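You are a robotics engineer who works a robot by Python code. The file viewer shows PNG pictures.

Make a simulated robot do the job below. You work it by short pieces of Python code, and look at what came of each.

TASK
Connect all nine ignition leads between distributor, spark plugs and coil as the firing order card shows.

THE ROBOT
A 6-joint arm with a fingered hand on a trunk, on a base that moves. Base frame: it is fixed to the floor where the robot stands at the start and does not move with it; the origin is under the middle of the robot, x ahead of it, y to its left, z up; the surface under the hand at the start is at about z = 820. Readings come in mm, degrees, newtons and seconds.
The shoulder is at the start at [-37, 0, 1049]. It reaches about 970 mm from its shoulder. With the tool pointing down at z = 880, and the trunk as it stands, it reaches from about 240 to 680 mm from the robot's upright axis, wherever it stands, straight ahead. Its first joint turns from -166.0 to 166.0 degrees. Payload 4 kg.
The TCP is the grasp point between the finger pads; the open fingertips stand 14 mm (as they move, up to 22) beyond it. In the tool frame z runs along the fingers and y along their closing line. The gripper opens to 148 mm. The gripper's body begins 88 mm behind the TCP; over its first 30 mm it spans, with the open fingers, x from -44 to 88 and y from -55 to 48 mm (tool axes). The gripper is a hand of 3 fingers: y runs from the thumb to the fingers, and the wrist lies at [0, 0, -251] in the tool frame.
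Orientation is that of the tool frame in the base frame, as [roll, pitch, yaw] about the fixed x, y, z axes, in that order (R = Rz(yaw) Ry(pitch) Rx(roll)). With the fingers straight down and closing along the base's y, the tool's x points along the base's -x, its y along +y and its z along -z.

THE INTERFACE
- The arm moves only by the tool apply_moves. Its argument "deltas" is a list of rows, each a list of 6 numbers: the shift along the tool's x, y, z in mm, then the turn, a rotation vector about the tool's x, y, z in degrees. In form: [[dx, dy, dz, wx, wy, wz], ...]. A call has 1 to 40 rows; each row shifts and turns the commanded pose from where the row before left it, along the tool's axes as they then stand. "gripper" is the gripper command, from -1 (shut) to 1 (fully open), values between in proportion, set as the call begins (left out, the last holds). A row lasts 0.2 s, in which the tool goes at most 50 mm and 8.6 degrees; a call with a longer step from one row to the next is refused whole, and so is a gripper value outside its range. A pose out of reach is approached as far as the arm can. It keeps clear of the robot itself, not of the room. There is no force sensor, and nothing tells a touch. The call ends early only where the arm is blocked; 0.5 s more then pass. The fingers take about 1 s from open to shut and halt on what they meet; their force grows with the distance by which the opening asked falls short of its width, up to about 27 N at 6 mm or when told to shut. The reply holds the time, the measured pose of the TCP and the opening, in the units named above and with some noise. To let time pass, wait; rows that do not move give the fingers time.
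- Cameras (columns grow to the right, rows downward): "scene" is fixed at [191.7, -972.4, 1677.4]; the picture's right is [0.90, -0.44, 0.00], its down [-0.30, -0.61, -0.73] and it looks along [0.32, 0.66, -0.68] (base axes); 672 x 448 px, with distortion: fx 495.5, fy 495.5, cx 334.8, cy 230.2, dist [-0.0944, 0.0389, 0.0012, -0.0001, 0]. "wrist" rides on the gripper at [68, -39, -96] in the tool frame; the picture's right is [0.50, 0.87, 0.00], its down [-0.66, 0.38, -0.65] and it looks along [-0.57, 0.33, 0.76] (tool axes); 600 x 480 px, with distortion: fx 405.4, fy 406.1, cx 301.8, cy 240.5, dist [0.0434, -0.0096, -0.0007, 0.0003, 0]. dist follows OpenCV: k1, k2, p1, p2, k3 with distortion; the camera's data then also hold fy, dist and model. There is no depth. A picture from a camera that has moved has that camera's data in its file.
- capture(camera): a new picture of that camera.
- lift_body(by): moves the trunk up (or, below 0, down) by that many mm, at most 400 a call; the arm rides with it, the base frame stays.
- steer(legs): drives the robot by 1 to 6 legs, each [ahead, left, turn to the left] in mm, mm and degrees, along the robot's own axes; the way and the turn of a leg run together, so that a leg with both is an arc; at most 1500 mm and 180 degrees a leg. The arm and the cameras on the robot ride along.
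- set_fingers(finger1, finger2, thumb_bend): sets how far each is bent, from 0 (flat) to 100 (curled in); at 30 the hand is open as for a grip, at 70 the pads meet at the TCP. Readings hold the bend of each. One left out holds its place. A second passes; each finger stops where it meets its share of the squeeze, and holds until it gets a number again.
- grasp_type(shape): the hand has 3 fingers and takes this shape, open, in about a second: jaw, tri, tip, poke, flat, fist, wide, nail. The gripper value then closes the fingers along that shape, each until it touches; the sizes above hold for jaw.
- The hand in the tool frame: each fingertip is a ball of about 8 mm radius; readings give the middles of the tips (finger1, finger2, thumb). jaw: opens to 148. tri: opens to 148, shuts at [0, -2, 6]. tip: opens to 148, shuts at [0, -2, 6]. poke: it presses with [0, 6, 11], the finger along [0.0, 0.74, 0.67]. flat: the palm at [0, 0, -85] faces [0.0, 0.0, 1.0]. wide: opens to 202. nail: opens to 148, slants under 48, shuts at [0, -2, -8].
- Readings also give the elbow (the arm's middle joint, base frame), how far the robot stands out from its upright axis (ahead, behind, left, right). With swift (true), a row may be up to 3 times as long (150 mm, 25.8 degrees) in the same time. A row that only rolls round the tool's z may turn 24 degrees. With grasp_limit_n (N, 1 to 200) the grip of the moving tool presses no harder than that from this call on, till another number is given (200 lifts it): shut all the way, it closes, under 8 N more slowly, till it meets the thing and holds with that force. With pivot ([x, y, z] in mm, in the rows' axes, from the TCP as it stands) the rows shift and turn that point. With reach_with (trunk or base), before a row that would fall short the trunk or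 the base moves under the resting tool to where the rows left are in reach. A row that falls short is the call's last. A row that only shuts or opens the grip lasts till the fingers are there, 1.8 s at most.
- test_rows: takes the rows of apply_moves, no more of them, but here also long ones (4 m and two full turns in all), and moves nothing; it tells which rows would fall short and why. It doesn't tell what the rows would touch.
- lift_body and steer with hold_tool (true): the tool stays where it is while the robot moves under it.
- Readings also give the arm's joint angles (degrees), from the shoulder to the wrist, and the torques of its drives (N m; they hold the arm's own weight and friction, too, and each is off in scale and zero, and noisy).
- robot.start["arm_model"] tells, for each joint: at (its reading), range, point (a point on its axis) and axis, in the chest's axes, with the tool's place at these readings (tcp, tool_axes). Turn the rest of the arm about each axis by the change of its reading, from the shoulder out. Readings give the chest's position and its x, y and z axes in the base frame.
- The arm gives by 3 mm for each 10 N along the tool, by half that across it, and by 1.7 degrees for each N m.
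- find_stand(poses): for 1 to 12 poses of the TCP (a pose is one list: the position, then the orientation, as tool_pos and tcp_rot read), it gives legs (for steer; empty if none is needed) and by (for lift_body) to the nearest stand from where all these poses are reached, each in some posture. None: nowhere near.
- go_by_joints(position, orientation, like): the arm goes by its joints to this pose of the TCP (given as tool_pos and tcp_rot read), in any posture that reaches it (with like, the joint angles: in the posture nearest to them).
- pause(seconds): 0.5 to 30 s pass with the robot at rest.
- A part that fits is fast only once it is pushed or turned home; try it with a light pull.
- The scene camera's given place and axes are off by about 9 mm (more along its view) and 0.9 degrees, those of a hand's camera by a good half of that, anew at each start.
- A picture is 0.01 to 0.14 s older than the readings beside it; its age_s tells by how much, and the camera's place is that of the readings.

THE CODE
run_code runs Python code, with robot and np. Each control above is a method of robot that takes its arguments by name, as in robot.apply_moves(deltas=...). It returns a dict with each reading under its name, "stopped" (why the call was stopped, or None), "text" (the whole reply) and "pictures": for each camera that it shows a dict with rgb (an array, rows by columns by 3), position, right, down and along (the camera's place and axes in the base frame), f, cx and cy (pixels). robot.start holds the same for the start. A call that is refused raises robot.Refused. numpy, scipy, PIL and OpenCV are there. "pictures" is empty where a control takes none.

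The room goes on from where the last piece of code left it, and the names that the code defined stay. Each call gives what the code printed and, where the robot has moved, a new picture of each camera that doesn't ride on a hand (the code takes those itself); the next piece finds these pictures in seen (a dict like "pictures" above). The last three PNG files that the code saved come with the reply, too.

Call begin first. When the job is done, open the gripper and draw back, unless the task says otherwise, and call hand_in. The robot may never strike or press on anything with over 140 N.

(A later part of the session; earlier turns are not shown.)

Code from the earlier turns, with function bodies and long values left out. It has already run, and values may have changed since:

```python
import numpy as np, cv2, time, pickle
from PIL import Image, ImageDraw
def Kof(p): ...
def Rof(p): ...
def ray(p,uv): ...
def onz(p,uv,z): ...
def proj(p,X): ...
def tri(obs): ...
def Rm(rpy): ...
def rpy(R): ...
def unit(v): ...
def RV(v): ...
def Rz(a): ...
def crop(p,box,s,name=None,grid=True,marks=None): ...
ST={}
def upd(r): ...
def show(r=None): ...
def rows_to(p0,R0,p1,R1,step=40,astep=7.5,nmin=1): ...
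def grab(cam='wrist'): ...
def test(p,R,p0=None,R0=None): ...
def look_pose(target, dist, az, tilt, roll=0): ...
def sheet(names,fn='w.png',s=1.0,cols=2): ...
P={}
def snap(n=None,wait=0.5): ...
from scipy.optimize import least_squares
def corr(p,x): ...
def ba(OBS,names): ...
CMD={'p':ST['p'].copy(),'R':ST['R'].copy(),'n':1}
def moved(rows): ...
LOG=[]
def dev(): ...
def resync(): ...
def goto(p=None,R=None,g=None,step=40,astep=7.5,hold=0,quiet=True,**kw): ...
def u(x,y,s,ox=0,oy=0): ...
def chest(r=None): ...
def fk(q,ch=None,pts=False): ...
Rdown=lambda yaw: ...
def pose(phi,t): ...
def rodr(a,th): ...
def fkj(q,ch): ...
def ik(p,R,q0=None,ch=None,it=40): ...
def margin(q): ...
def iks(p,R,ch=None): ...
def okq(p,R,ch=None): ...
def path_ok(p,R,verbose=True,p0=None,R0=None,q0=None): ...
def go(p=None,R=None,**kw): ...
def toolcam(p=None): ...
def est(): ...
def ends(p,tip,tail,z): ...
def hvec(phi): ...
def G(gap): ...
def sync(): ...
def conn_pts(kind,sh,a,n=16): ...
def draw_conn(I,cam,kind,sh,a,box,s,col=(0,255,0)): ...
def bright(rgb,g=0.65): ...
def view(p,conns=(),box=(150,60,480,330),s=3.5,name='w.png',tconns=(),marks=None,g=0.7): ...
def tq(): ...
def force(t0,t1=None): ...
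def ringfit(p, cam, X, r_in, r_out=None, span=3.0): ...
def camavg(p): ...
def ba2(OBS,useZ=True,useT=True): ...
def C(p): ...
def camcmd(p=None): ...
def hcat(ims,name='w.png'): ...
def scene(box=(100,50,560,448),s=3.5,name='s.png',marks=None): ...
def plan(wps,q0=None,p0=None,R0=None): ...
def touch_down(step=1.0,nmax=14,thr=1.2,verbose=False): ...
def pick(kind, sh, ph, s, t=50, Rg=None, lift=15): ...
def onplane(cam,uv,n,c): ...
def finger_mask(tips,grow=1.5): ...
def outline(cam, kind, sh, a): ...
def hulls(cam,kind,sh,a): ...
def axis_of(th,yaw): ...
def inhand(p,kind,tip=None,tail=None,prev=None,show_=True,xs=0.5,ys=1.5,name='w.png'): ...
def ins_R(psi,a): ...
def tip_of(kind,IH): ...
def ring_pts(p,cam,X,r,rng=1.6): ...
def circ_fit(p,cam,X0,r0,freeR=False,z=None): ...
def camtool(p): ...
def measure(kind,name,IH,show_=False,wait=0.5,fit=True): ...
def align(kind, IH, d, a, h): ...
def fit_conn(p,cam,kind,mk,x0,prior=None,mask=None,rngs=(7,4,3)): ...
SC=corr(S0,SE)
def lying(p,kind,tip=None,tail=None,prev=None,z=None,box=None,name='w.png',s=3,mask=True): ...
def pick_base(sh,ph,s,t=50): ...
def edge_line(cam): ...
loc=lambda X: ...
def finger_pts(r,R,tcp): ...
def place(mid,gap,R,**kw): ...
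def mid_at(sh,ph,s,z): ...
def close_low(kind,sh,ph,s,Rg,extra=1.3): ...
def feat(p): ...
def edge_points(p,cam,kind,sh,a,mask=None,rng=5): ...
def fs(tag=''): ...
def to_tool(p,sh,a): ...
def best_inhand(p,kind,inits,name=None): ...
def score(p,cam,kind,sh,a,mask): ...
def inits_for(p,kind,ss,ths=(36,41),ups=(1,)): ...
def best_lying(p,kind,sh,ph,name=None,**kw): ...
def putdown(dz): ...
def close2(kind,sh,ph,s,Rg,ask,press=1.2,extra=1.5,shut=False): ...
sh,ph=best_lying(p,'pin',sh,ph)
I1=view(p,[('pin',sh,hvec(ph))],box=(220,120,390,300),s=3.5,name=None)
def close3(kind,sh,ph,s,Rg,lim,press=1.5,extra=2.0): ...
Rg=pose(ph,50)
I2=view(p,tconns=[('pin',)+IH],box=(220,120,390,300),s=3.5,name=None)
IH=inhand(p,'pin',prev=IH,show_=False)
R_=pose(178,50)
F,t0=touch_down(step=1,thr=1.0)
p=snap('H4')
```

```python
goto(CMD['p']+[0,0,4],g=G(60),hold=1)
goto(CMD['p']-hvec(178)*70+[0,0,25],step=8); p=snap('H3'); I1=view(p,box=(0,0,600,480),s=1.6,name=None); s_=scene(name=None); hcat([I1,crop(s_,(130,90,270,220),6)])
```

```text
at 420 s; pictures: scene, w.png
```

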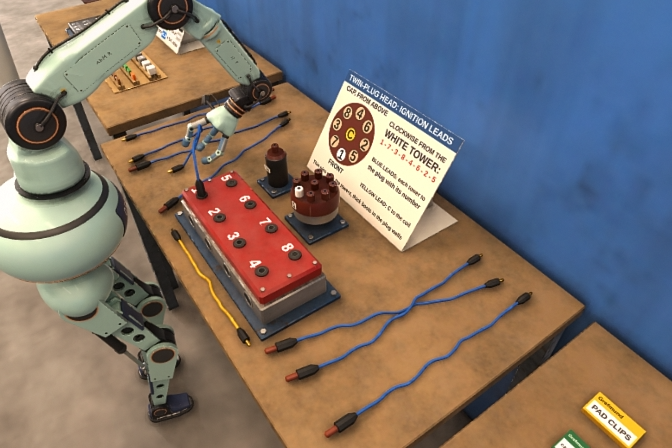

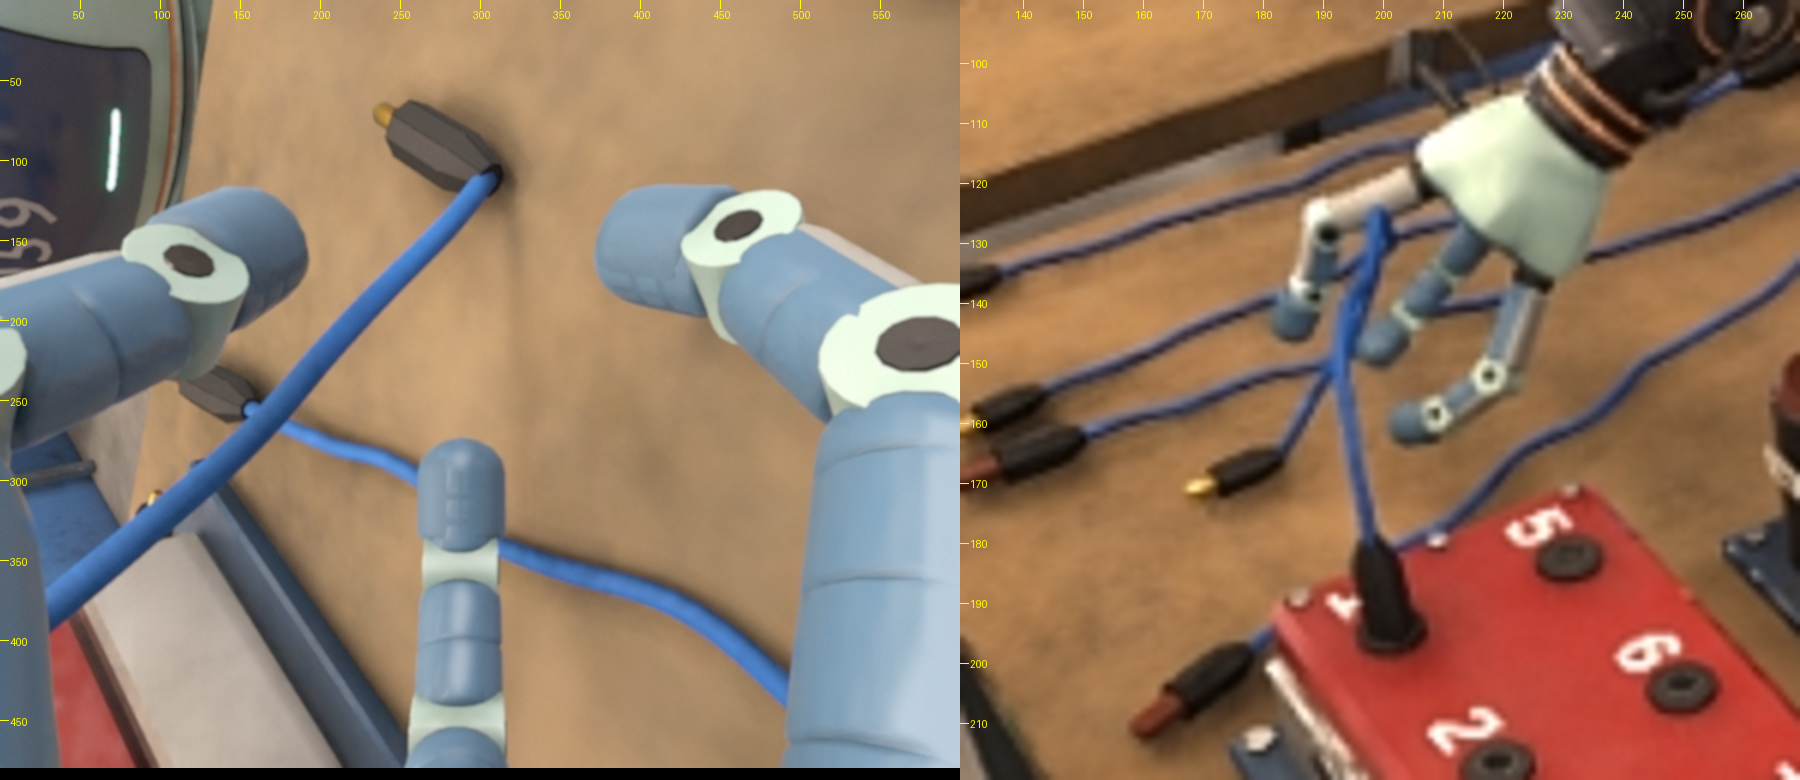

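```python
sh,ph=lying(p,'pin',(237,69),(305,110),name=None)
def line_dir(c1,a1,b1,c2,a2,b2):
    n1=np.cross(ray(c1,a1)[1],ray(c1,b1)[1]);n2=np.cross(ray(c2,a2)[1],ray(c2,b2)[1]);d=unit(np.cross(n1,n2));return d*np.sign(d[2])
d=line_dir(C(p),(300,115),(200,215),SC,(183,164.5),(191,151.5)); print(d,d@Rz(ph))
```

```text
len 48.0 lying sh [264.67 260.71 827.8 ] ph -168.3 res 0.19 n 126
[ 0.35 -0.49  0.8 ] [-0.24  0.55  0.8 ]
at 420 s; pictures: none, as the robot has not moved
```

```python
Rg=pose(ph,50)
place(mid_at(sh,ph,80,850),60,Rg,step=10); place(mid_at(sh,ph,55,837),60,Rg,step=8); place(mid_at(sh,ph,24,836),60,Rg,step=8); place(mid_at(sh,ph,23,835),36,Rg,hold=1); sync()
p=snap('H4'); sh,ph=best_lying(p,'pin',sh,ph); I1=view(p,[('pin',sh,hvec(ph))],box=(220,120,390,300),s=3.5,name=None)
def close4(kind,sh,ph,s,Rg,press=1.2,extra=1.7,lim=14):
    place(mid_at(sh,ph,s+4.5,833),{'pin':30,'boot':34}[kind],Rg,hold=2,step=5)
    F,t0=touch_down(step=0.8,thr=press); print('contact',round(CMD['p'][2],1),F,dev()[0])
    goto(CMD['p']+[0,0,-extra],g=G({'pin':19,'boot':21}[kind]),hold=3,grasp_limit_n=lim); fs('ask')
    goto(g=-1,hold=3); fs('shut'); print(force(t0))
Rg=pose(ph,50); close4('pin',sh,ph,18,Rg)
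goto(CMD['p']+[0,0,12],step=3); p=snap('H5'); fs('up'); IH=best_inhand(p,'pin',inits_for(p,'pin',(13,16,19),ups=(0,3))); I2=view(p,tconns=[('pin',)+IH],box=(220,120,390,300),s=3.5,name=None)
p=snap('H6',8); fs('8s'); IH=inhand(p,'pin',prev=IH,show_=False); hcat([I1,I2,view(p,tconns=[('pin',)+IH],box=(220,120,390,300),s=3.5,name=None)])
```

```text
score 124 lying sh [262.84 259.56 827.8 ] ph -168.9 res 0.24 n 126
contact 839.5 [ 0.18 -0.23  2.13] [-0.78  1.94  2.13]
ask 18.7 [65.0, 65.0, 65.0] [[15.0, 8.9, 6.0], [-15.1, 8.3, 7.0], [-0.6, -17.5, 5.5]]
shut 11.3 [67.0, 67.0, 68.0] [[13.3, 6.5, 4.5], [-13.2, 6.0, 4.6], [0.1, -8.5, 5.3]]
[-1.04 -0.09  1.04]
up 11.3 [67.0, 67.0, 68.0] [[13.3, 6.5, 4.5], [-13.2, 6.0, 4.6], [-0.3, -8.0, 3.9]]
score 90 inhand sh [-0.03 -3.66 18.76] theta 38.8 yaw 0.0 tip [ -0.03 -11.99  29.13] res 0.25 n 89 | finger s [17.48 17.09  8.87] up [ 1.    1.33 12.68]
8s 11.2 [67.0, 67.0, 69.0] [[12.2, 6.7, 4.3], [-12.9, 6.9, 5.2], [-0.1, -6.7, 5.0]]
inhand sh [-0.23 -2.43 18.59] theta 38.3 yaw 0.0 tip [ -0.23 -10.67  29.03] res 0.22 n 80 | finger s [16.88 16.29  8.03] up [ 1.68  0.96 11.77]
at 442 s; pictures: scene, w.png
```

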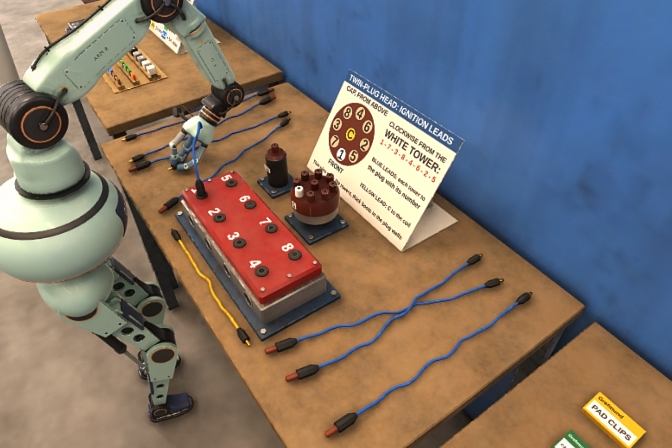

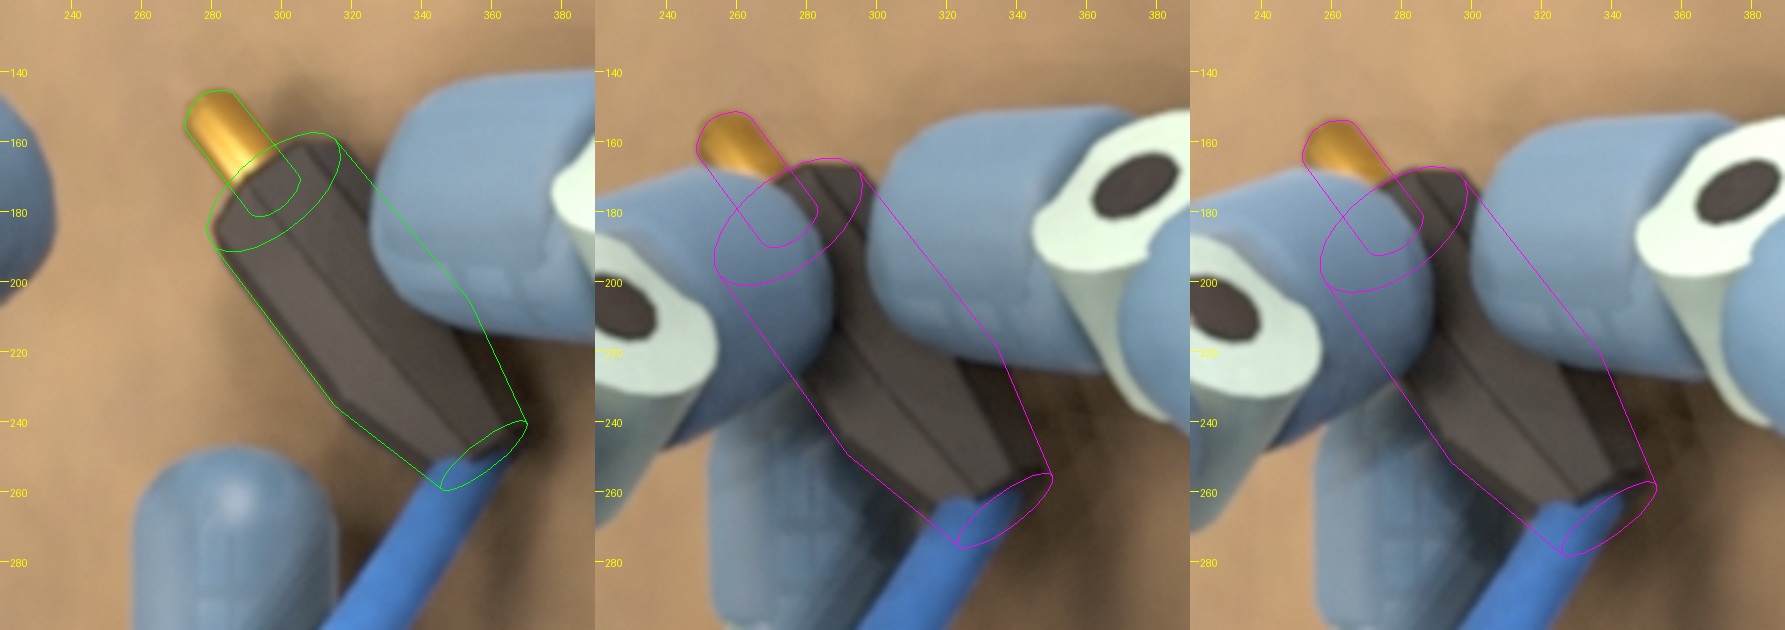

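```python
for i in range(3):
    p=snap('H6',6); fs('+6s'); IH=inhand(p,'pin',prev=IH,show_=False)
view(p,tconns=[('pin',)+IH],box=(220,120,390,300),s=3.5);
```

```text
+6s 11.0 [67.0, 67.0, 69.0] [[12.2, 6.7, 4.3], [-12.6, 8.0, 5.3], [-0.4, -7.8, 5.0]]
inhand sh [-0.2  -2.31 18.65] theta 38.2 yaw 0.0 tip [ -0.2  -10.55  29.09] res 0.22 n 78 | finger s [16.85 16.87  7.32] up [ 1.8   0.16 12.76]
+6s 10.9 [67.0, 67.0, 69.0] [[12.2, 6.7, 4.3], [-12.6, 8.0, 5.3], [-0.4, -7.8, 5.0]]
inhand sh [-0.2  -2.42 18.74] theta 37.7 yaw -0.0 tip [ -0.21 -10.56  29.26] res 0.26 n 83 | finger s [17.   17.    7.57] up [ 1.62 -0.02 12.66]
+6s 10.9 [67.0, 67.0, 69.0] [[12.2, 6.7, 4.3], [-12.6, 8.0, 5.3], [-0.4, -7.8, 5.0]]
inhand sh [-0.2  -2.41 18.76] theta 37.7 yaw 0.0 tip [ -0.2  -10.55  29.28] res 0.24 n 84 | finger s [17.01 17.02  7.58] up [ 1.65  0.01 12.69]
at 460 s; pictures: scene, w.png
```

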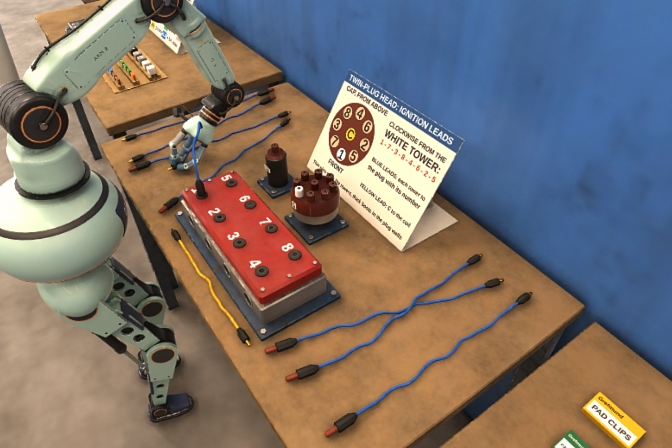

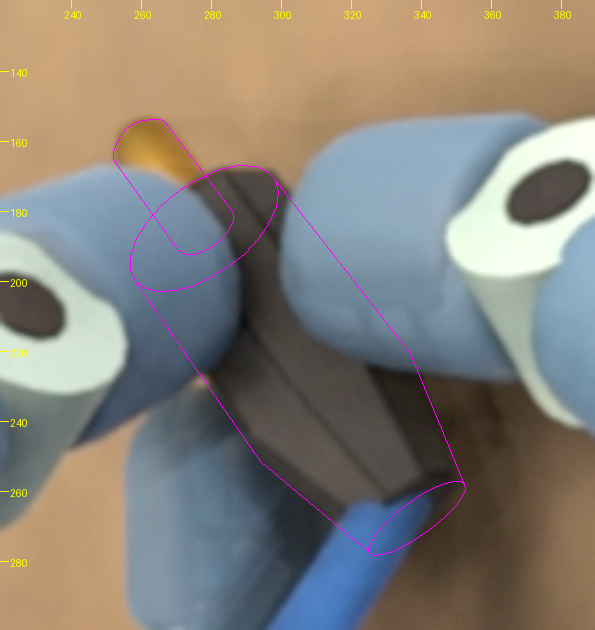

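```python
def held():
    t=np.array(ST['r']['fingertips']); return t[0,0]-t[1,0]>20
def carry(wps,astep=4,step=20):
    ok,q=plan(wps)
    if not ok: raise RuntimeError('plan')
    for w_ in wps:
        go(*w_,astep=astep,step=step)
        if not held(): fs('LOST'); raise RuntimeError('lost')
    fs('carried')
Ri=ins_R(70,IH[1]); tipT=tip_of('pin',IH); tgt=P['t1']
carry([((310,265,980),pose(175,30)),((430,190,1080),pose(135,0)),((520,20,1110),pose(95,-25)),(tgt+[0,0,90]-Ri@tipT,Ri),(tgt+[0,0,30]-Ri@tipT,Ri)])
sync(); go(tgt+[0,0,12]-Ri@tipT,Ri,step=10); p=snap('last'); IH=inhand(p,'pin',prev=IH,show_=False)
view(p,tconns=[('pin',)+IH],box=(50,0,450,320),s=2.6,marks=[tuple(proj(C(p),P[k])) for k in P if k[0]=='t']);
```

```text
path: margin 33 jump 6 min|q5| 63 end [-17.  27.   0. 114.  11.  63.  15.]
path: margin 32 jump 5 min|q5| 52 end [-10.  11.   0. 112.  -1.  52.  55.]
path: margin 36 jump 5 min|q5| 52 end [ -1.  20.   0.  96. -29.  60. 101.]
path: margin 46 jump 4 min|q5| 62 end [ 10.  33.   0.  86. -39.  69. 119.]
path: margin 48 jump 3 min|q5| 64 end [ 10.  38.   0.  88. -41.  64. 124.]
dev [-1.04  4.25 -0.15] [-0.05  0.02  0.  ]
carried 10.7 [67.0, 67.0, 69.0] [[12.5, 5.1, 5.6], [-13.8, 6.4, 5.4], [0.2, -6.6, 3.6]]
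inhand sh [-0.35 -2.37 19.83] theta 34.3 yaw 0.0 tip [-0.35 -9.86 30.82] res 0.28 n 84 | finger s [15.97 16.87 11.03] up [ 1.84  0.88 12.63]
at 472 s; pictures: scene, w.png
```

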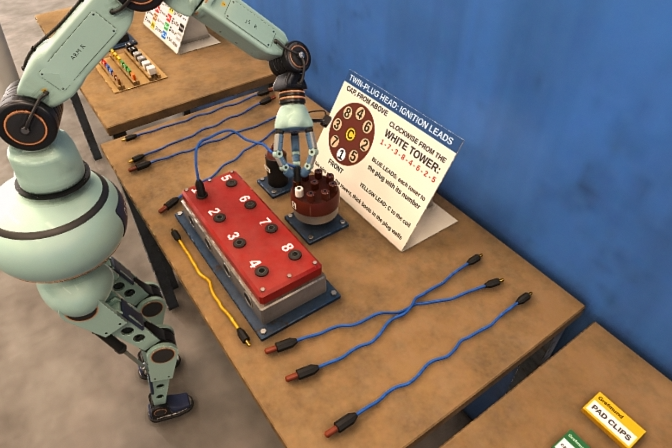

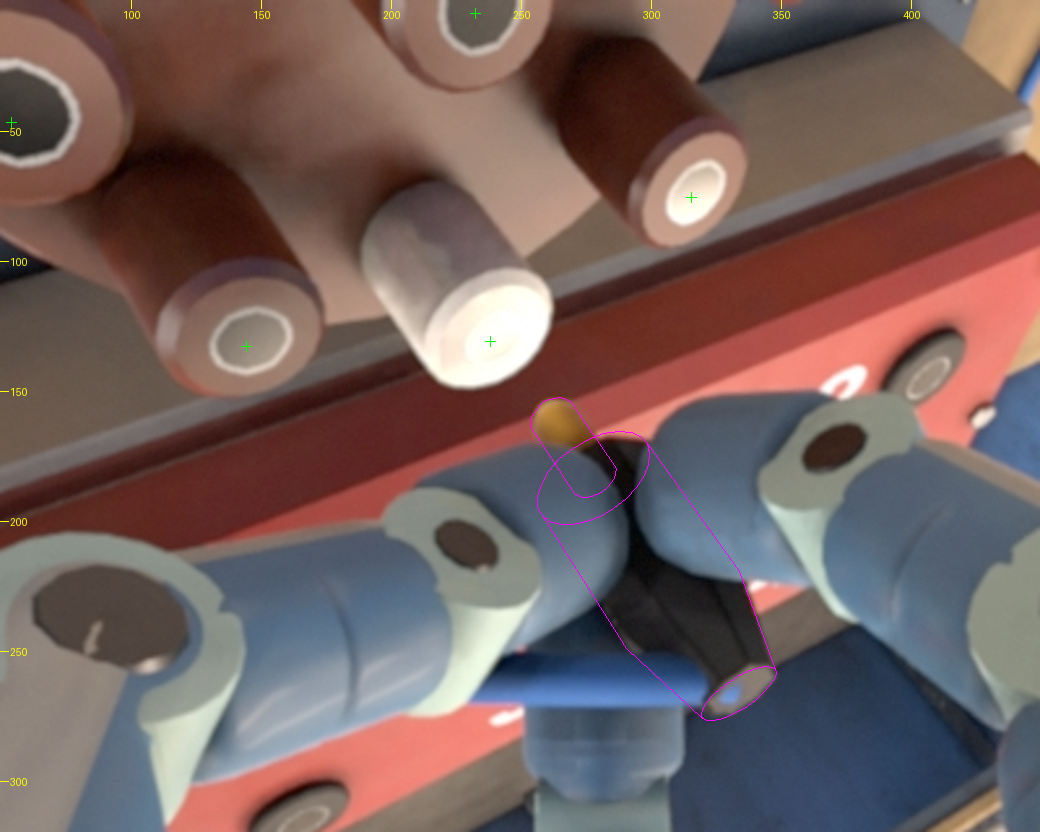

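```python
TW=['t1','t7','t3','t8','t4','t6','t2','t5']
T_=np.array([P[k] for k in TW]);c_=T_.mean(0);ang=np.degrees(np.angle(np.sum([complex(*(T_[i]-c_)[:2])*np.exp(1j*np.radians(45*i)) for i in range(8)])));rad_=np.linalg.norm((T_-c_)[:,:2],axis=1).mean()
print(c_,P['tC'],ang,rad_)
c_=(c_*3+P['tC'])/4
for i,k in enumerate(TW): P[k]=c_+rad_*hvec(ang-45*i)
P['tC']=c_.copy()
DONE=set(['w1'])
def locate(p,name,verbose=True):
    cam=C(p);grp=[k for k in (TW+['tC'] if name[0]=='t' else ['coil'] if name=='coil' else ['w%d'%i for i in range(1,9)]) if k not in DONE]
    r0=6.8 if name[0]=='w' else 4.31;obs=[]
    for k in grp:
        uv0=proj(cam,P[k])
        if ((P[k]-cam['position'])@cam['along'])<30 or not(15<uv0[0]<585 and 15<uv0[1]<465): continue
        uv,sc=ringfit(p,cam,P[k],r0,span=3.75)
        if uv is None or sc<0.7: continue
        X,r,m=circ_fit(p,cam,onz(cam,uv,P[k][2]),r0,True)
        if X is None or m<24 or abs(r/r0-1)>0.08: continue
        obs.append((k,proj(cam,X),r))
    if not obs: print('no rings'); return None
    def res(x):
        out=[x[:2]/3,[x[2]/1.5],x[3:]/0.15];c2=corr(cam,np.r_[0,0,0,x[3:]])
        for k,uv,r in obs:
            out.append((proj(c2,P[k]+x[:3])-uv)/(0.4 if name[0]!='w' or k==name else 1.0))
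            d0=cam['position'][2]-P[k][2]; out.append([(r*(d0-x[2])/d0/r0-1)/0.012])
        return np.concatenate(out)
    s=least_squares(res,np.zeros(6),loss='soft_l1');c2=corr(cam,np.r_[0,0,0,s.x[3:]])
    X=cam['position']+Rof(cam)@Rof(c2).T@(P[name]+s.x[:3]-cam['position'])
    if verbose: print('rings',[(k,round(r,2)) for k,uv,r in obs],'off',X-P[name],'rms %.2f'%np.sqrt(np.mean(s.fun**2)))
    return X
def measure(kind,name,IH,show_=False,wait=0.5,fit=True):
    p=snap('last',wait);cam,t,R=camtool(p)
    if fit: IH=inhand(p,kind,prev=IH,show_=False)
    X=locate(p,name)
    if X is None: X=P[name].copy()
    tip=t+R@tip_of(kind,IH);a=R@IH[1]
    print('tip-socket',tip-X,'tilt',np.degrees(a[:2]))
    if show_: view(p,tconns=[(kind,)+IH],box=(150,50,420,300),s=3.2,marks=[tuple(proj(cam,X)),tuple(proj(cam,np.r_[tip[:2],X[2]]))+((255,0,255),)])
    return IH,X-tip,a
IH,d,a=measure('pin','t1',IH); align('pin',IH,d,a,9)
IH,d,a=measure('pin','t1',IH,True)
```

```text
[ 550.02 -119.65  957.12] [ 550.   -119.65  957.17] -170.7177565231215 43.6936211448132
inhand sh [-0.35 -2.36 19.86] theta 34.3 yaw -0.0 tip [-0.35 -9.87 30.85] res 0.33 n 84 | finger s [15.99 16.89 11.04] up [ 1.88  0.92 12.67]
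rings [('t7', np.float64(4.25)), ('t5', np.float64(4.06))] off [ 0.5 -0.7 -0.1] rms 1.38
tip-socket [-2.66 -1.64 12.19] tilt [-1.23 -3.32]
inhand sh [-0.34 -2.75 21.48] theta 32.4 yaw 0.0 tip [-0.34 -9.88 32.7 ] res 0.20 n 75 | finger s [17.6  18.48 13.02] up [ 1.9   0.91 12.84]
rings [('t7', np.float64(4.26)), ('t5', np.float64(4.07))] off [ 0.05  0.34 -0.57] rms 1.20
tip-socket [-0.42 -1.39  7.6 ] tilt [-0.65 -1.5 ]
at 474 s; pictures: scene, w.png
```

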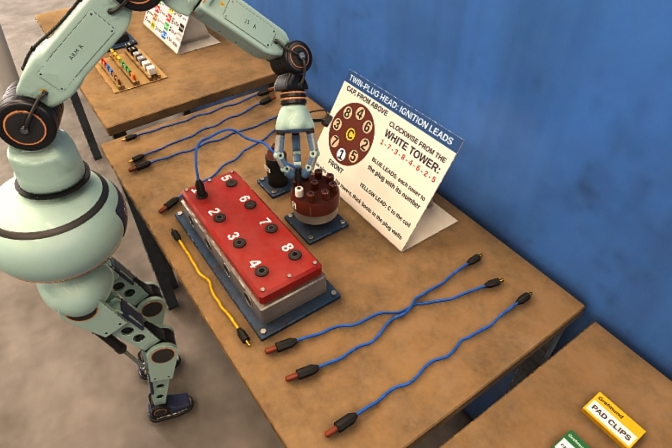

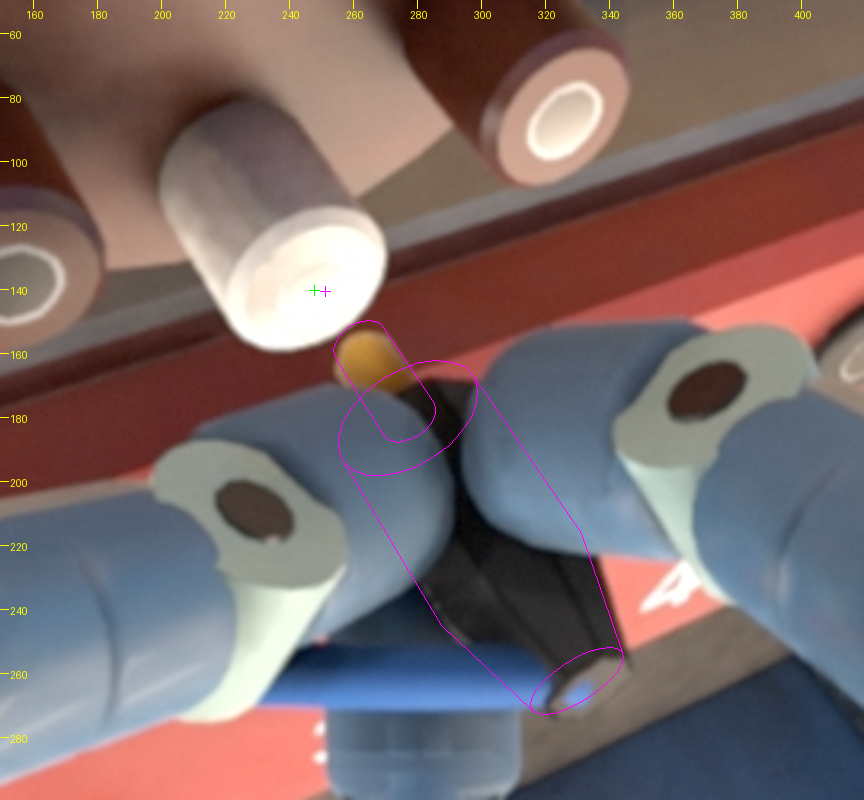

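```python
IH=(np.array([-0.35,-2.36,19.86]),axis_of(34.3,0))
IH,d,a=measure('pin','t1',IH,fit=False); align('pin',IH,d,a,5)
def push(h,hmin,fmax,step=1.2,t0=None):
    if t0 is None:
        goto(CMD['p']+[0,0,-0.7]);t0=tq();goto(CMD['p']+[0,0,-0.7]);t0=(t0+tq())/2;h-=1.4
    out=[]
    while h>hmin:
        goto(CMD['p']+[0,0,-step]);h-=step;F=force(t0);out.append('%.1f:(%.0f,%.0f,%.1f)'%(h,*F))
        if np.linalg.norm(F)>fmax: break
    print(' '.join(out)); return h,t0
h,t0=push(5,-8,5); fs()
p=snap('last');view(p,tconns=[('pin',)+IH],box=(200,90,380,290),s=4);
```

```text
rings [('t7', np.float64(4.26)), ('t5', np.float64(4.07))] off [ 0.03  0.36 -0.59] rms 1.23
tip-socket [-0.05 -0.41  9.17] tilt [-0.02  0.24]
dev [-1.98  0.05  3.51] [ 0.38  0.1  -0.4 ]
2.4:(0,0,0.9) 1.2:(0,-0,0.1) 0.0:(0,-0,-0.0) -1.2:(1,-0,1.4) -2.4:(0,1,3.2) -3.6:(2,1,1.7) -4.8:(2,1,3.4) -6.0:(2,2,5.0)
 10.7 [67.0, 67.0, 69.0] [[13.2, 6.0, 5.0], [-13.8, 6.4, 5.4], [-0.3, -6.0, 3.5]]
at 480 s; pictures: scene, w.png
```

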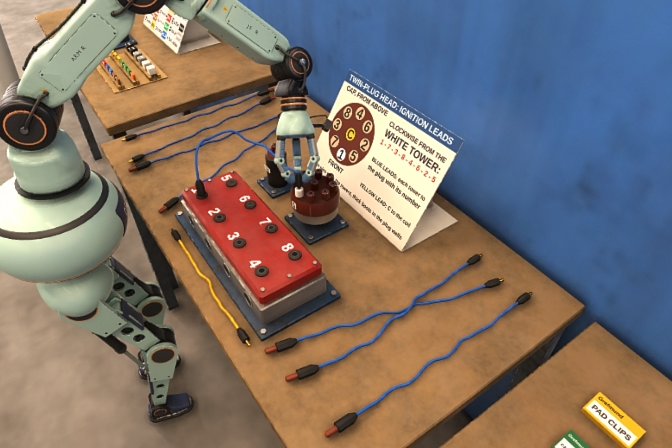

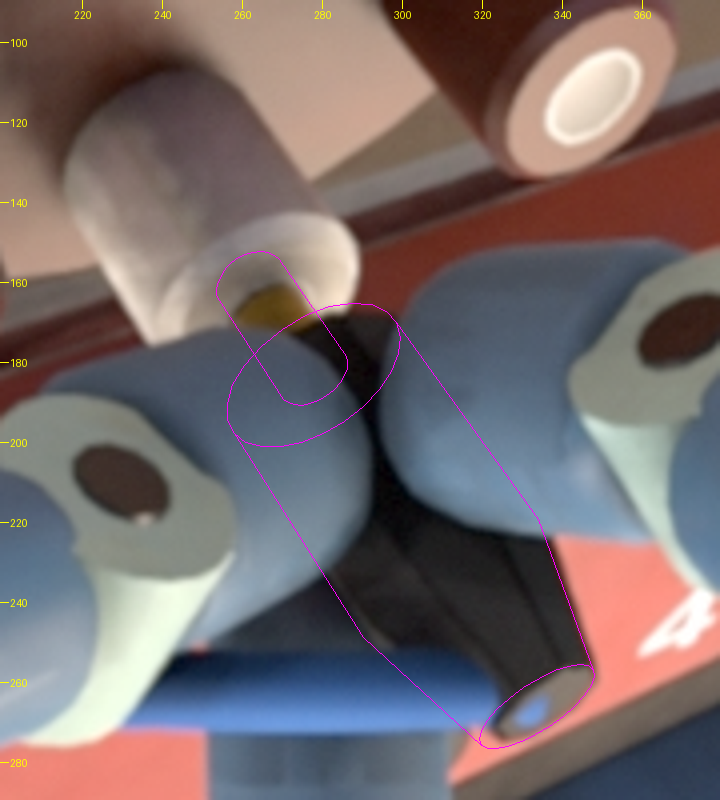

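```python
h,t0=push(h,-24,17,t0=t0); fs()
p=snap('last');view(p,tconns=[('pin',)+IH],box=(200,90,380,290),s=4);
```

```text
dev [-0.88  0.95  3.81] [ 0.18 -0.15 -0.4 ]
dev [-0.98  1.15  3.91] [ 0.09 -0.11 -0.4 ]
dev [-0.58  2.15  5.01] [-0.   -0.08 -0.3 ]
dev [-1.98  0.15  4.51] [ 0.09 -0.11 -0.3 ]
dev [-1.18  1.85  4.21] [ 0.09 -0.11 -0.3 ]
dev [-1.28  1.75  5.41] [ 0.09 -0.11 -0.3 ]
dev [-1.18  2.05  6.21] [ 0.09 -0.11 -0.3 ]
dev [-0.98  0.55  6.21] [-0.04 -0.17 -0.2 ]
dev [-0.98  0.65  7.11] [-0.04 -0.17 -0.3 ]
-7.2:(1,2,4.5) -8.4:(1,1,5.5) -9.6:(2,1,7.1) -10.8:(1,1,8.5) -12.0:(1,1,8.9) -13.2:(1,2,11.6) -14.4:(0,1,12.2) -15.6:(1,3,10.2) -16.8:(1,3,9.9) -18.0:(1,3,9.8) -19.2:(1,1,12.2) -20.4:(1,1,15.0) -21.6:(1,2,17.5)
 11.2 [67.0, 67.0, 69.0] [[13.3, 7.0, 5.3], [-14.3, 6.2, 4.9], [-0.1, -5.1, 3.1]]
at 486 s; pictures: scene, w.png
```

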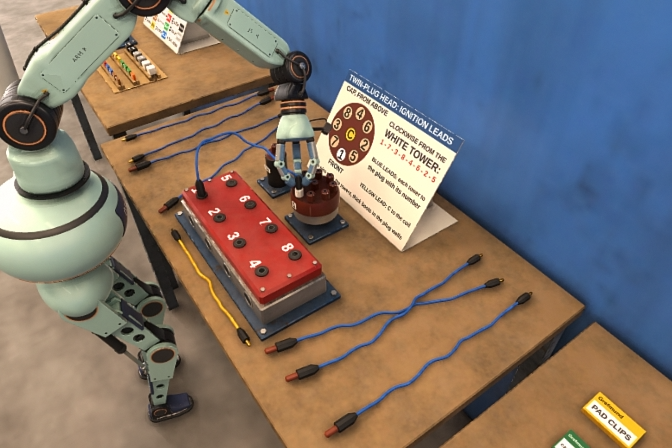

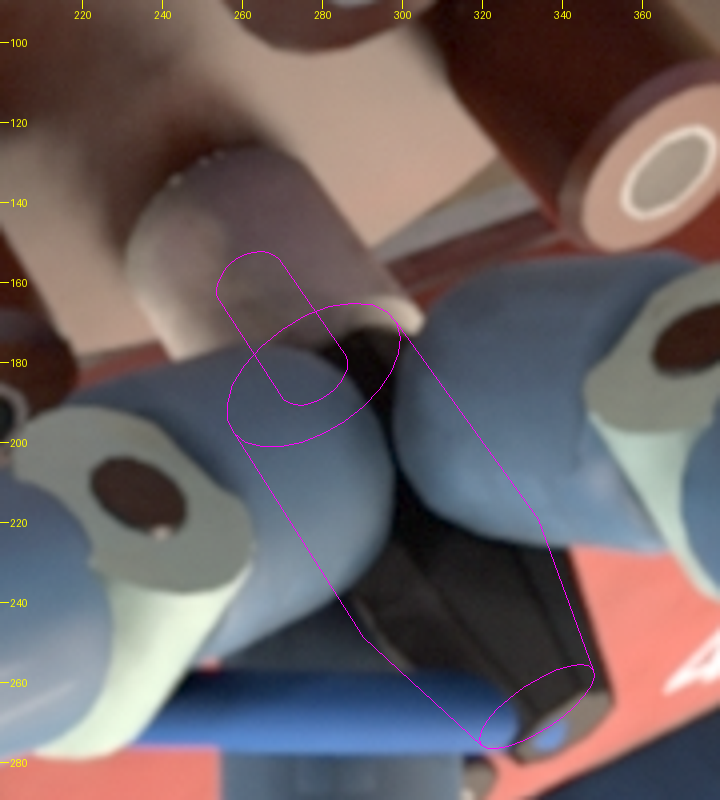

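```python
def goto(p=None,R=None,g=None,step=40,astep=7.5,hold=0,quiet=True,**kw):
    p=CMD['p'].copy() if p is None else np.array(p,float); R=CMD['R'].copy() if R is None else R
    big=np.linalg.norm(p-CMD['p'])>10
    rows=rows_to(CMD['p'],CMD['R'],p,R,step,astep)+[[0.]*6]*hold
    if g is not None: kw['gripper']=g
    for i in range(0,len(rows),40):
        r=upd(robot.apply_moves(deltas=rows[i:i+40],**kw)); moved(rows[i:i+40])
        if r['stopped']: print(r['text'][:600]); resync(); raise RuntimeError('stopped')
    e,a=dev(); LOG.append(np.r_[e,a])
    if np.linalg.norm(e)>(7 if big else 12) or np.linalg.norm(a)>1.5 or not quiet: print('dev',e,a)
    return r
def pulltest(t0,thr=-3.0):
    out=[];z0=CMD['p'][2];zz=None
    for i in range(14):
        goto(CMD['p']+[0,0,1.2]);F=force(t0);out.append('%.1f'%F[2])
        if zz is None and F[2]<1: zz=CMD['p'][2]
        if F[2]<thr: break
    print('pull',' '.join(out))
    goto(np.r_[CMD['p'][:2],z0+0.5],step=2);print('press %.1f'%force(t0)[2]);goto(np.r_[CMD['p'][:2],zz or z0+6],step=2)
pulltest(t0)
goto(g=G(40),hold=3,grasp_limit_n=200); goto(CMD['p']-CMD['R'][:,2]*25+hvec(70)*8,step=6); p=snap('last'); I1=view(p,box=(120,0,480,330),s=2.3,name=None)
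goto(CMD['p']-CMD['R'][:,2]*90,g=G(60),step=12); DONE.add('t1'); s_=scene(name=None); hcat([I1,crop(s_,(160,70,360,230),4.7)])
```

```text
pull 15.3 13.0 8.2 6.4 5.3 1.1 -1.8 -2.5 -6.7
dev [-1.98  0.85  7.31] [-0.13 -0.14 -0.2 ]
press 15.3
at 498 s; pictures: scene, w.png
```

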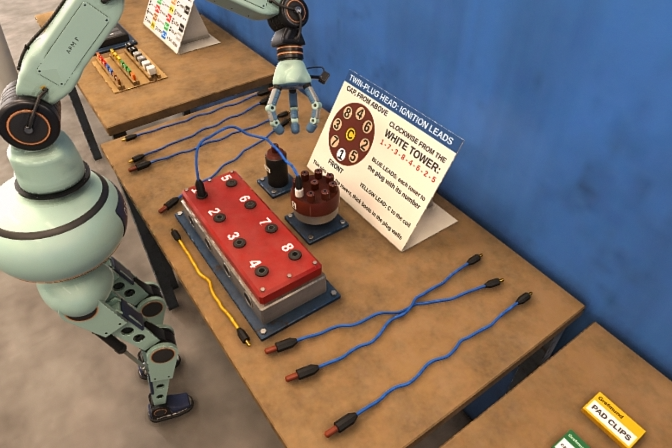

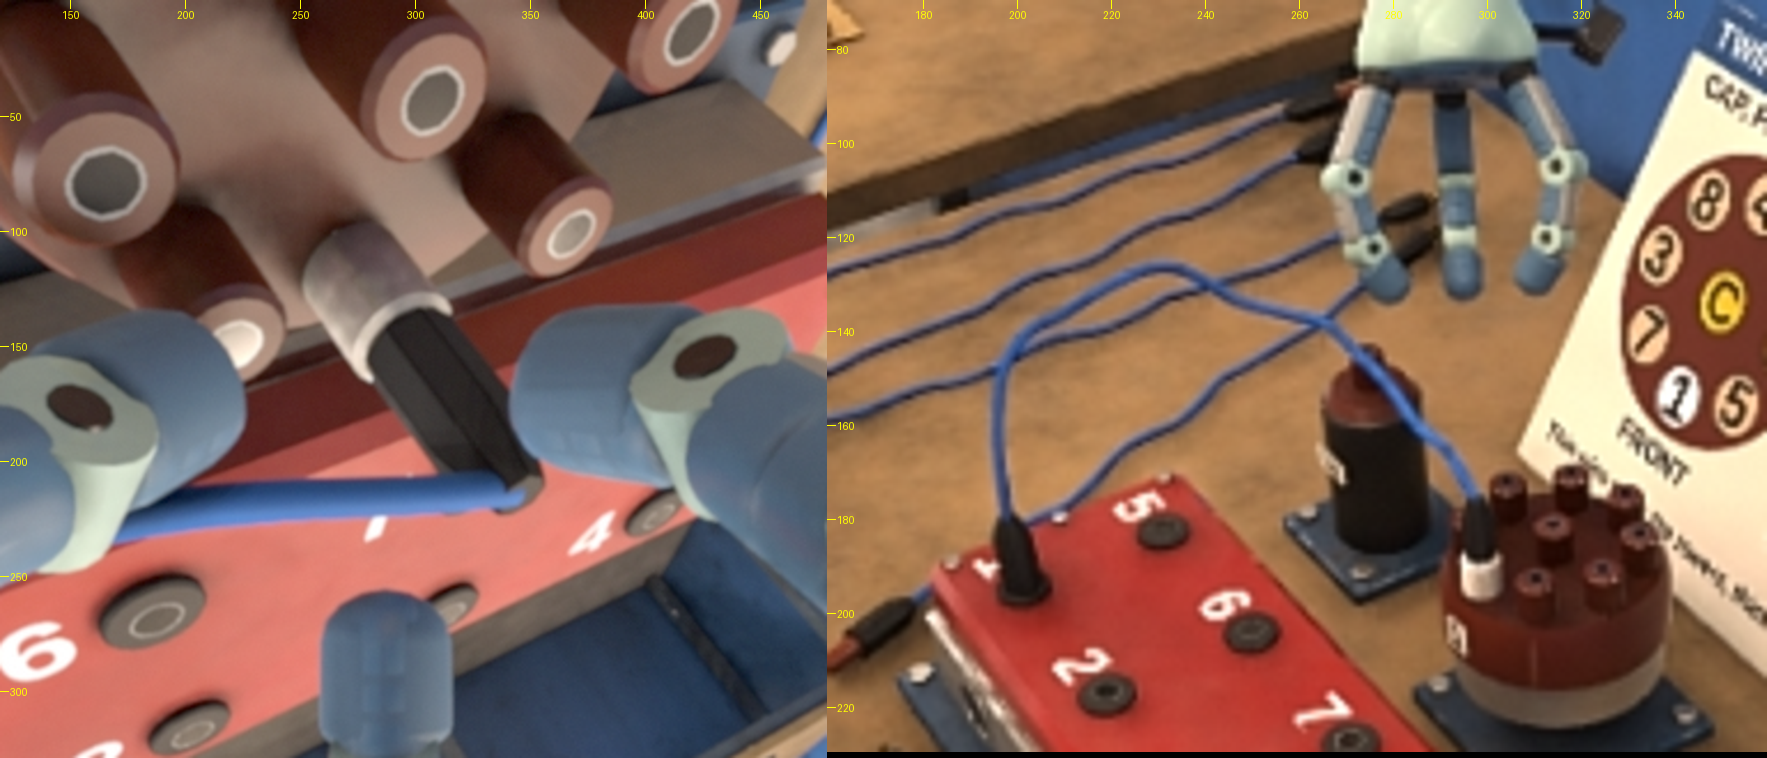

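```python
def survey(specs,g=1):
    out=[]
    for tg,d,az,t in specs:
        p_,R_=look_pose(tg,d,az,t); go(p_,R_,g=g); out.append(snap())
    return out
def bluemask(rgb,dil=1):
    im=rgb.astype(np.float32);R_,G_,B_=im[...,0],im[...,1],im[...,2]
    b=((B_-R_)/(R_+B_+25)>0.33)&(B_>G_*1.33)
    y=(R_>130)&(G_>0.6*R_)&(B_<0.33*R_)
    k=np.ones((2*dil+1,2*dil+1),np.uint8);return cv2.dilate(b.astype(np.uint8),k),cv2.dilate(y.astype(np.uint8),k)
OCC=np.zeros((480,600),np.uint8)
cv2.fillPoly(OCC,[np.array([(255,338),(320,338),(325,480),(250,480)]),np.array([(600,15),(530,45),(535,120),(555,170),(555,250),(500,480),(600,480)]),np.array([(0,40),(28,65),(28,115),(0,135)]),np.array([(0,340),(35,480),(0,480)])],1)
def fproj(cam,X):
    c=(X-cam['position'])@Rof(cam);z=np.maximum(c[:,2],1);x=c[:,0]/z;y=c[:,1]/z;r2=x*x+y*y;k1,k2,p1,p2,_=cam['dist'];f=1+k1*r2+k2*r2*r2
    u_=cam['f']*(x*f+2*p1*x*y+p2*(r2+2*x*x))+cam['cx'];v_=cam.get('fy',cam['f'])*(y*f+p1*(r2+2*y*y)+2*p2*x*y)+cam['cy']
    return u_,v_,(c[:,2]>20)&(r2<1.2)
def carve(pics,box=(150,750,-450,350,820,1200),res=3,minv=3,slack=0):
    gx,gy,gz=np.meshgrid(*[np.arange(box[2*i],box[2*i+1],res,dtype=np.float32) for i in range(3)],indexing='ij');X0=np.c_[gx.ravel(),gy.ravel(),gz.ravel()];outs=[]
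    s_=robot.capture(camera='scene')['pictures']['scene'];views=[(C(p),bluemask(p['rgb']),OCC) for p in pics]+[(SC,bluemask(s_['rgb']),np.zeros((448,672),np.uint8))]
    for col in (0,1):
        X=X0;hit=np.zeros(len(X),np.int8);miss=hit.copy()
        for cam,ms,occ in views:
            m=ms[col];u_,v_,ok=fproj(cam,X);ok&=(u_>=0)&(u_<m.shape[1]-1)&(v_>=0)&(v_<m.shape[0]-1);ui=np.clip(np.round(u_),0,m.shape[1]-1).astype(int);vi=np.clip(np.round(v_),0,m.shape[0]-1).astype(int)
            ok&=occ[vi,ui]==0;hh=m[vi,ui]>0;hit+=ok&hh;miss+=ok&~hh;k=miss<=slack;X,hit,miss=X[k],hit[k],miss[k]
        outs.append(X[hit-miss>=minv])
    return outs
HC=np.array([364.,-150,0]);HX=hvec(9.3);HY=hvec(99.3)
def topmap(cl,name='m.png',box=(130,800,-520,400),s=1.35,extra=None):
    W=int((box[3]-box[2])*s);H=int((box[1]-box[0])*s);I=Image.new('RGB',(W,H),(245,245,245));d=ImageDraw.Draw(I);f=lambda X:((box[3]-X[1])*s,(box[1]-X[0])*s)
    d.polygon([f(HC+a*HX+b*HY) for a,b in [(-66,-200),(66,-200),(66,200),(-66,200)]],outline=(200,0,0));d.line([f((630,118)),f((700,-301))],fill=(0,0,0),width=2);d.line([f((167+.164*600,-600)),f((167-.164*600,600))],fill=(120,80,0))
    for x in range(200,box[1],100): d.line([f((x,box[3])),f((x,box[3]-6))],fill=0);d.text(f((x+4,box[3]-8)),'x%d'%x,fill=(0,0,0))
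    for y in range(-800,box[3],100): d.line([f((box[1],y)),f((box[1]-6,y))],fill=0);d.text(f((box[1]-8,y+10)),'y%d'%y,fill=(0,0,0))
    X=np.vstack(cl);X=X[np.argsort(X[:,2])];cols=cv2.applyColorMap(np.clip((X[:,2]-820)/330*255,0,255).astype(np.uint8)[:,None],cv2.COLORMAP_TURBO)[:,0,::-1]
    for x,c in zip(X,cols): a,b=f(x);d.rectangle([a-2,b-2,a+2,b+2],fill=tuple(int(v) for v in c))
    for k in P:
        if k[0] in 'wtc': a,b=f(P[k]);d.ellipse([a-9,b-9,a+9,b+9],outline=(0,0,0));d.text((a-3,b-5),k[-1],fill=(0,0,0))
    for i,z in enumerate(range(820,1151,55)):
        c=cv2.applyColorMap(np.array([[int((z-820)/330*255)]],np.uint8),cv2.COLORMAP_TURBO)[0,0,::-1];d.rectangle([W-60,30+i*14,W-40,42+i*14],fill=tuple(int(v) for v in c));d.text((W-36,30+i*14),str(z),fill=(0,0,0))
    if extra: extra(d,f)
    I.save(name)
go((520,0,1200),pose(150,0),g=1)
V=survey([((400,60,930),430,-60,25),((400,60,930),430,10,22),((400,60,930),430,80,25)])
CL=carve(V); print([len(c) for c in CL]); topmap(CL)
```

```text
[449, 2830]
at 509 s; pictures: scene, m.png
```

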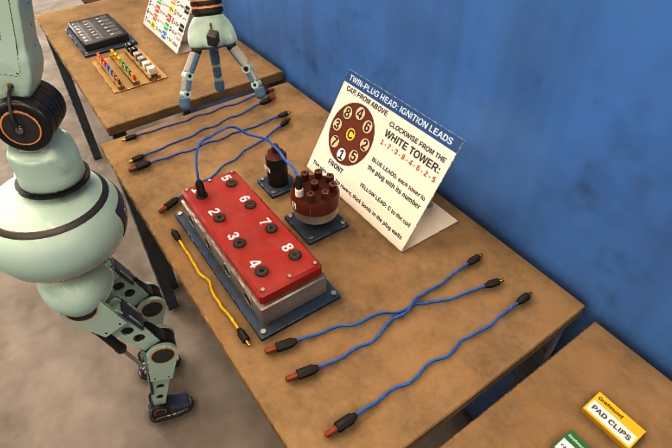

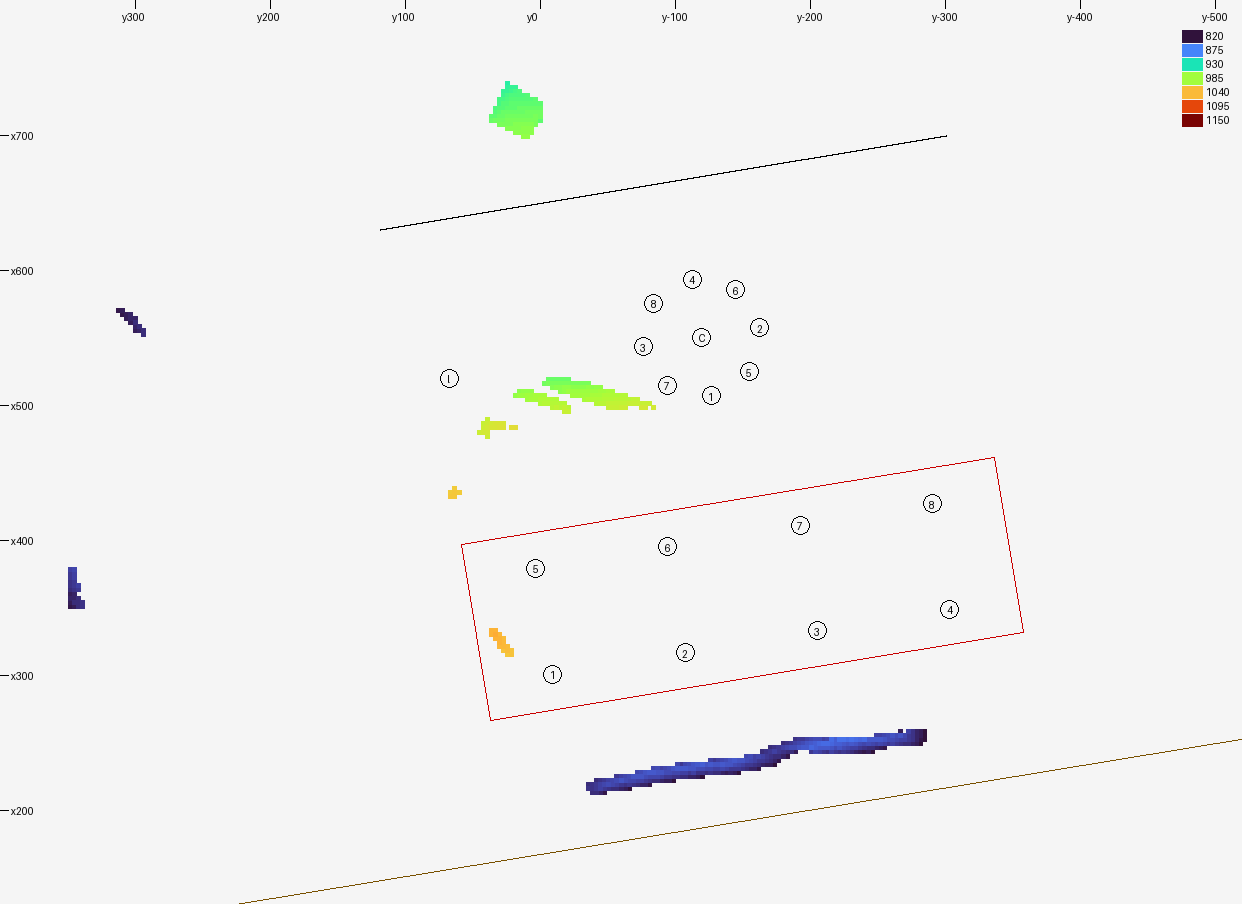

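```python
_bm=bluemask
def bluemask(rgb,dil=3): return _bm(rgb,dil)
CL=carve(V); print([len(c) for c in CL]); topmap(CL,s=0.9); sheet(V,s=1,cols=3)
```

```text
[2472, 5918]
at 509 s; pictures: m.png, w.png
```

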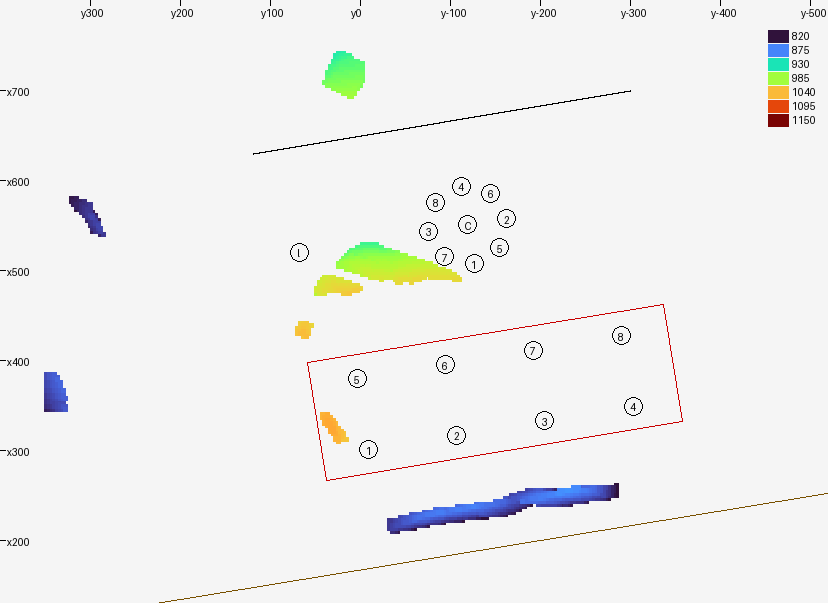

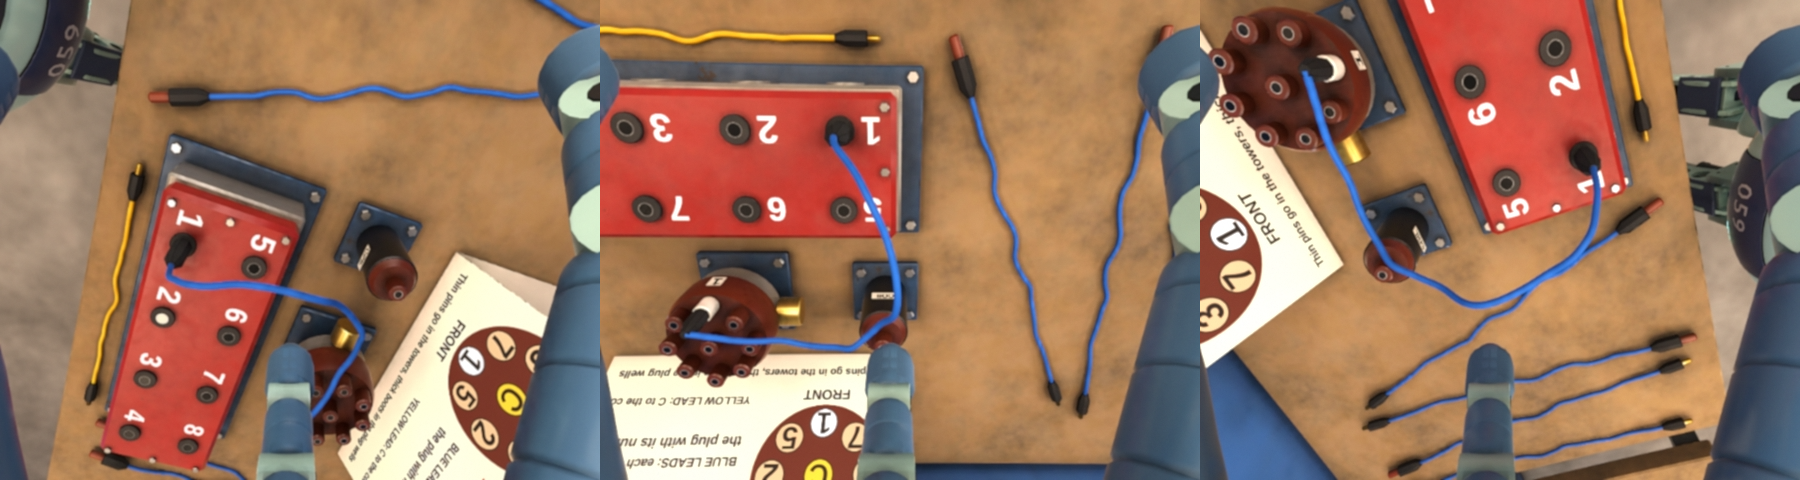

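```python
s_=robot.capture(camera='scene')['pictures']['scene']
ims=[]
for im in [V[0]['rgb'],s_['rgb']]:
    b,y=_bm(im,0); o=im.copy(); o[b>0]=(0,255,0); o[y>0]=(255,0,255); ims.append(Image.fromarray(o))
hcat(ims)
print(s_['rgb'][136,200:204],s_['rgb'][124:130,230],V[0]['rgb'][283:289,230])
```

```text
[[140 102  67]
 [143 104  70]
 [144 106  73]
 [145 110  81]] [[150 119  97]
 [136 125 134]
 [ 82  88 122]
 [ 50  52  80]
 [130 109 105]
 [163 125  94]] [[ 55 106 194]
 [ 54 112 203]
 [ 58 114 204]
 [ 70 107 192]
 [106 103 172]
 [145  91 135]]
at 509 s; pictures: w.png
```

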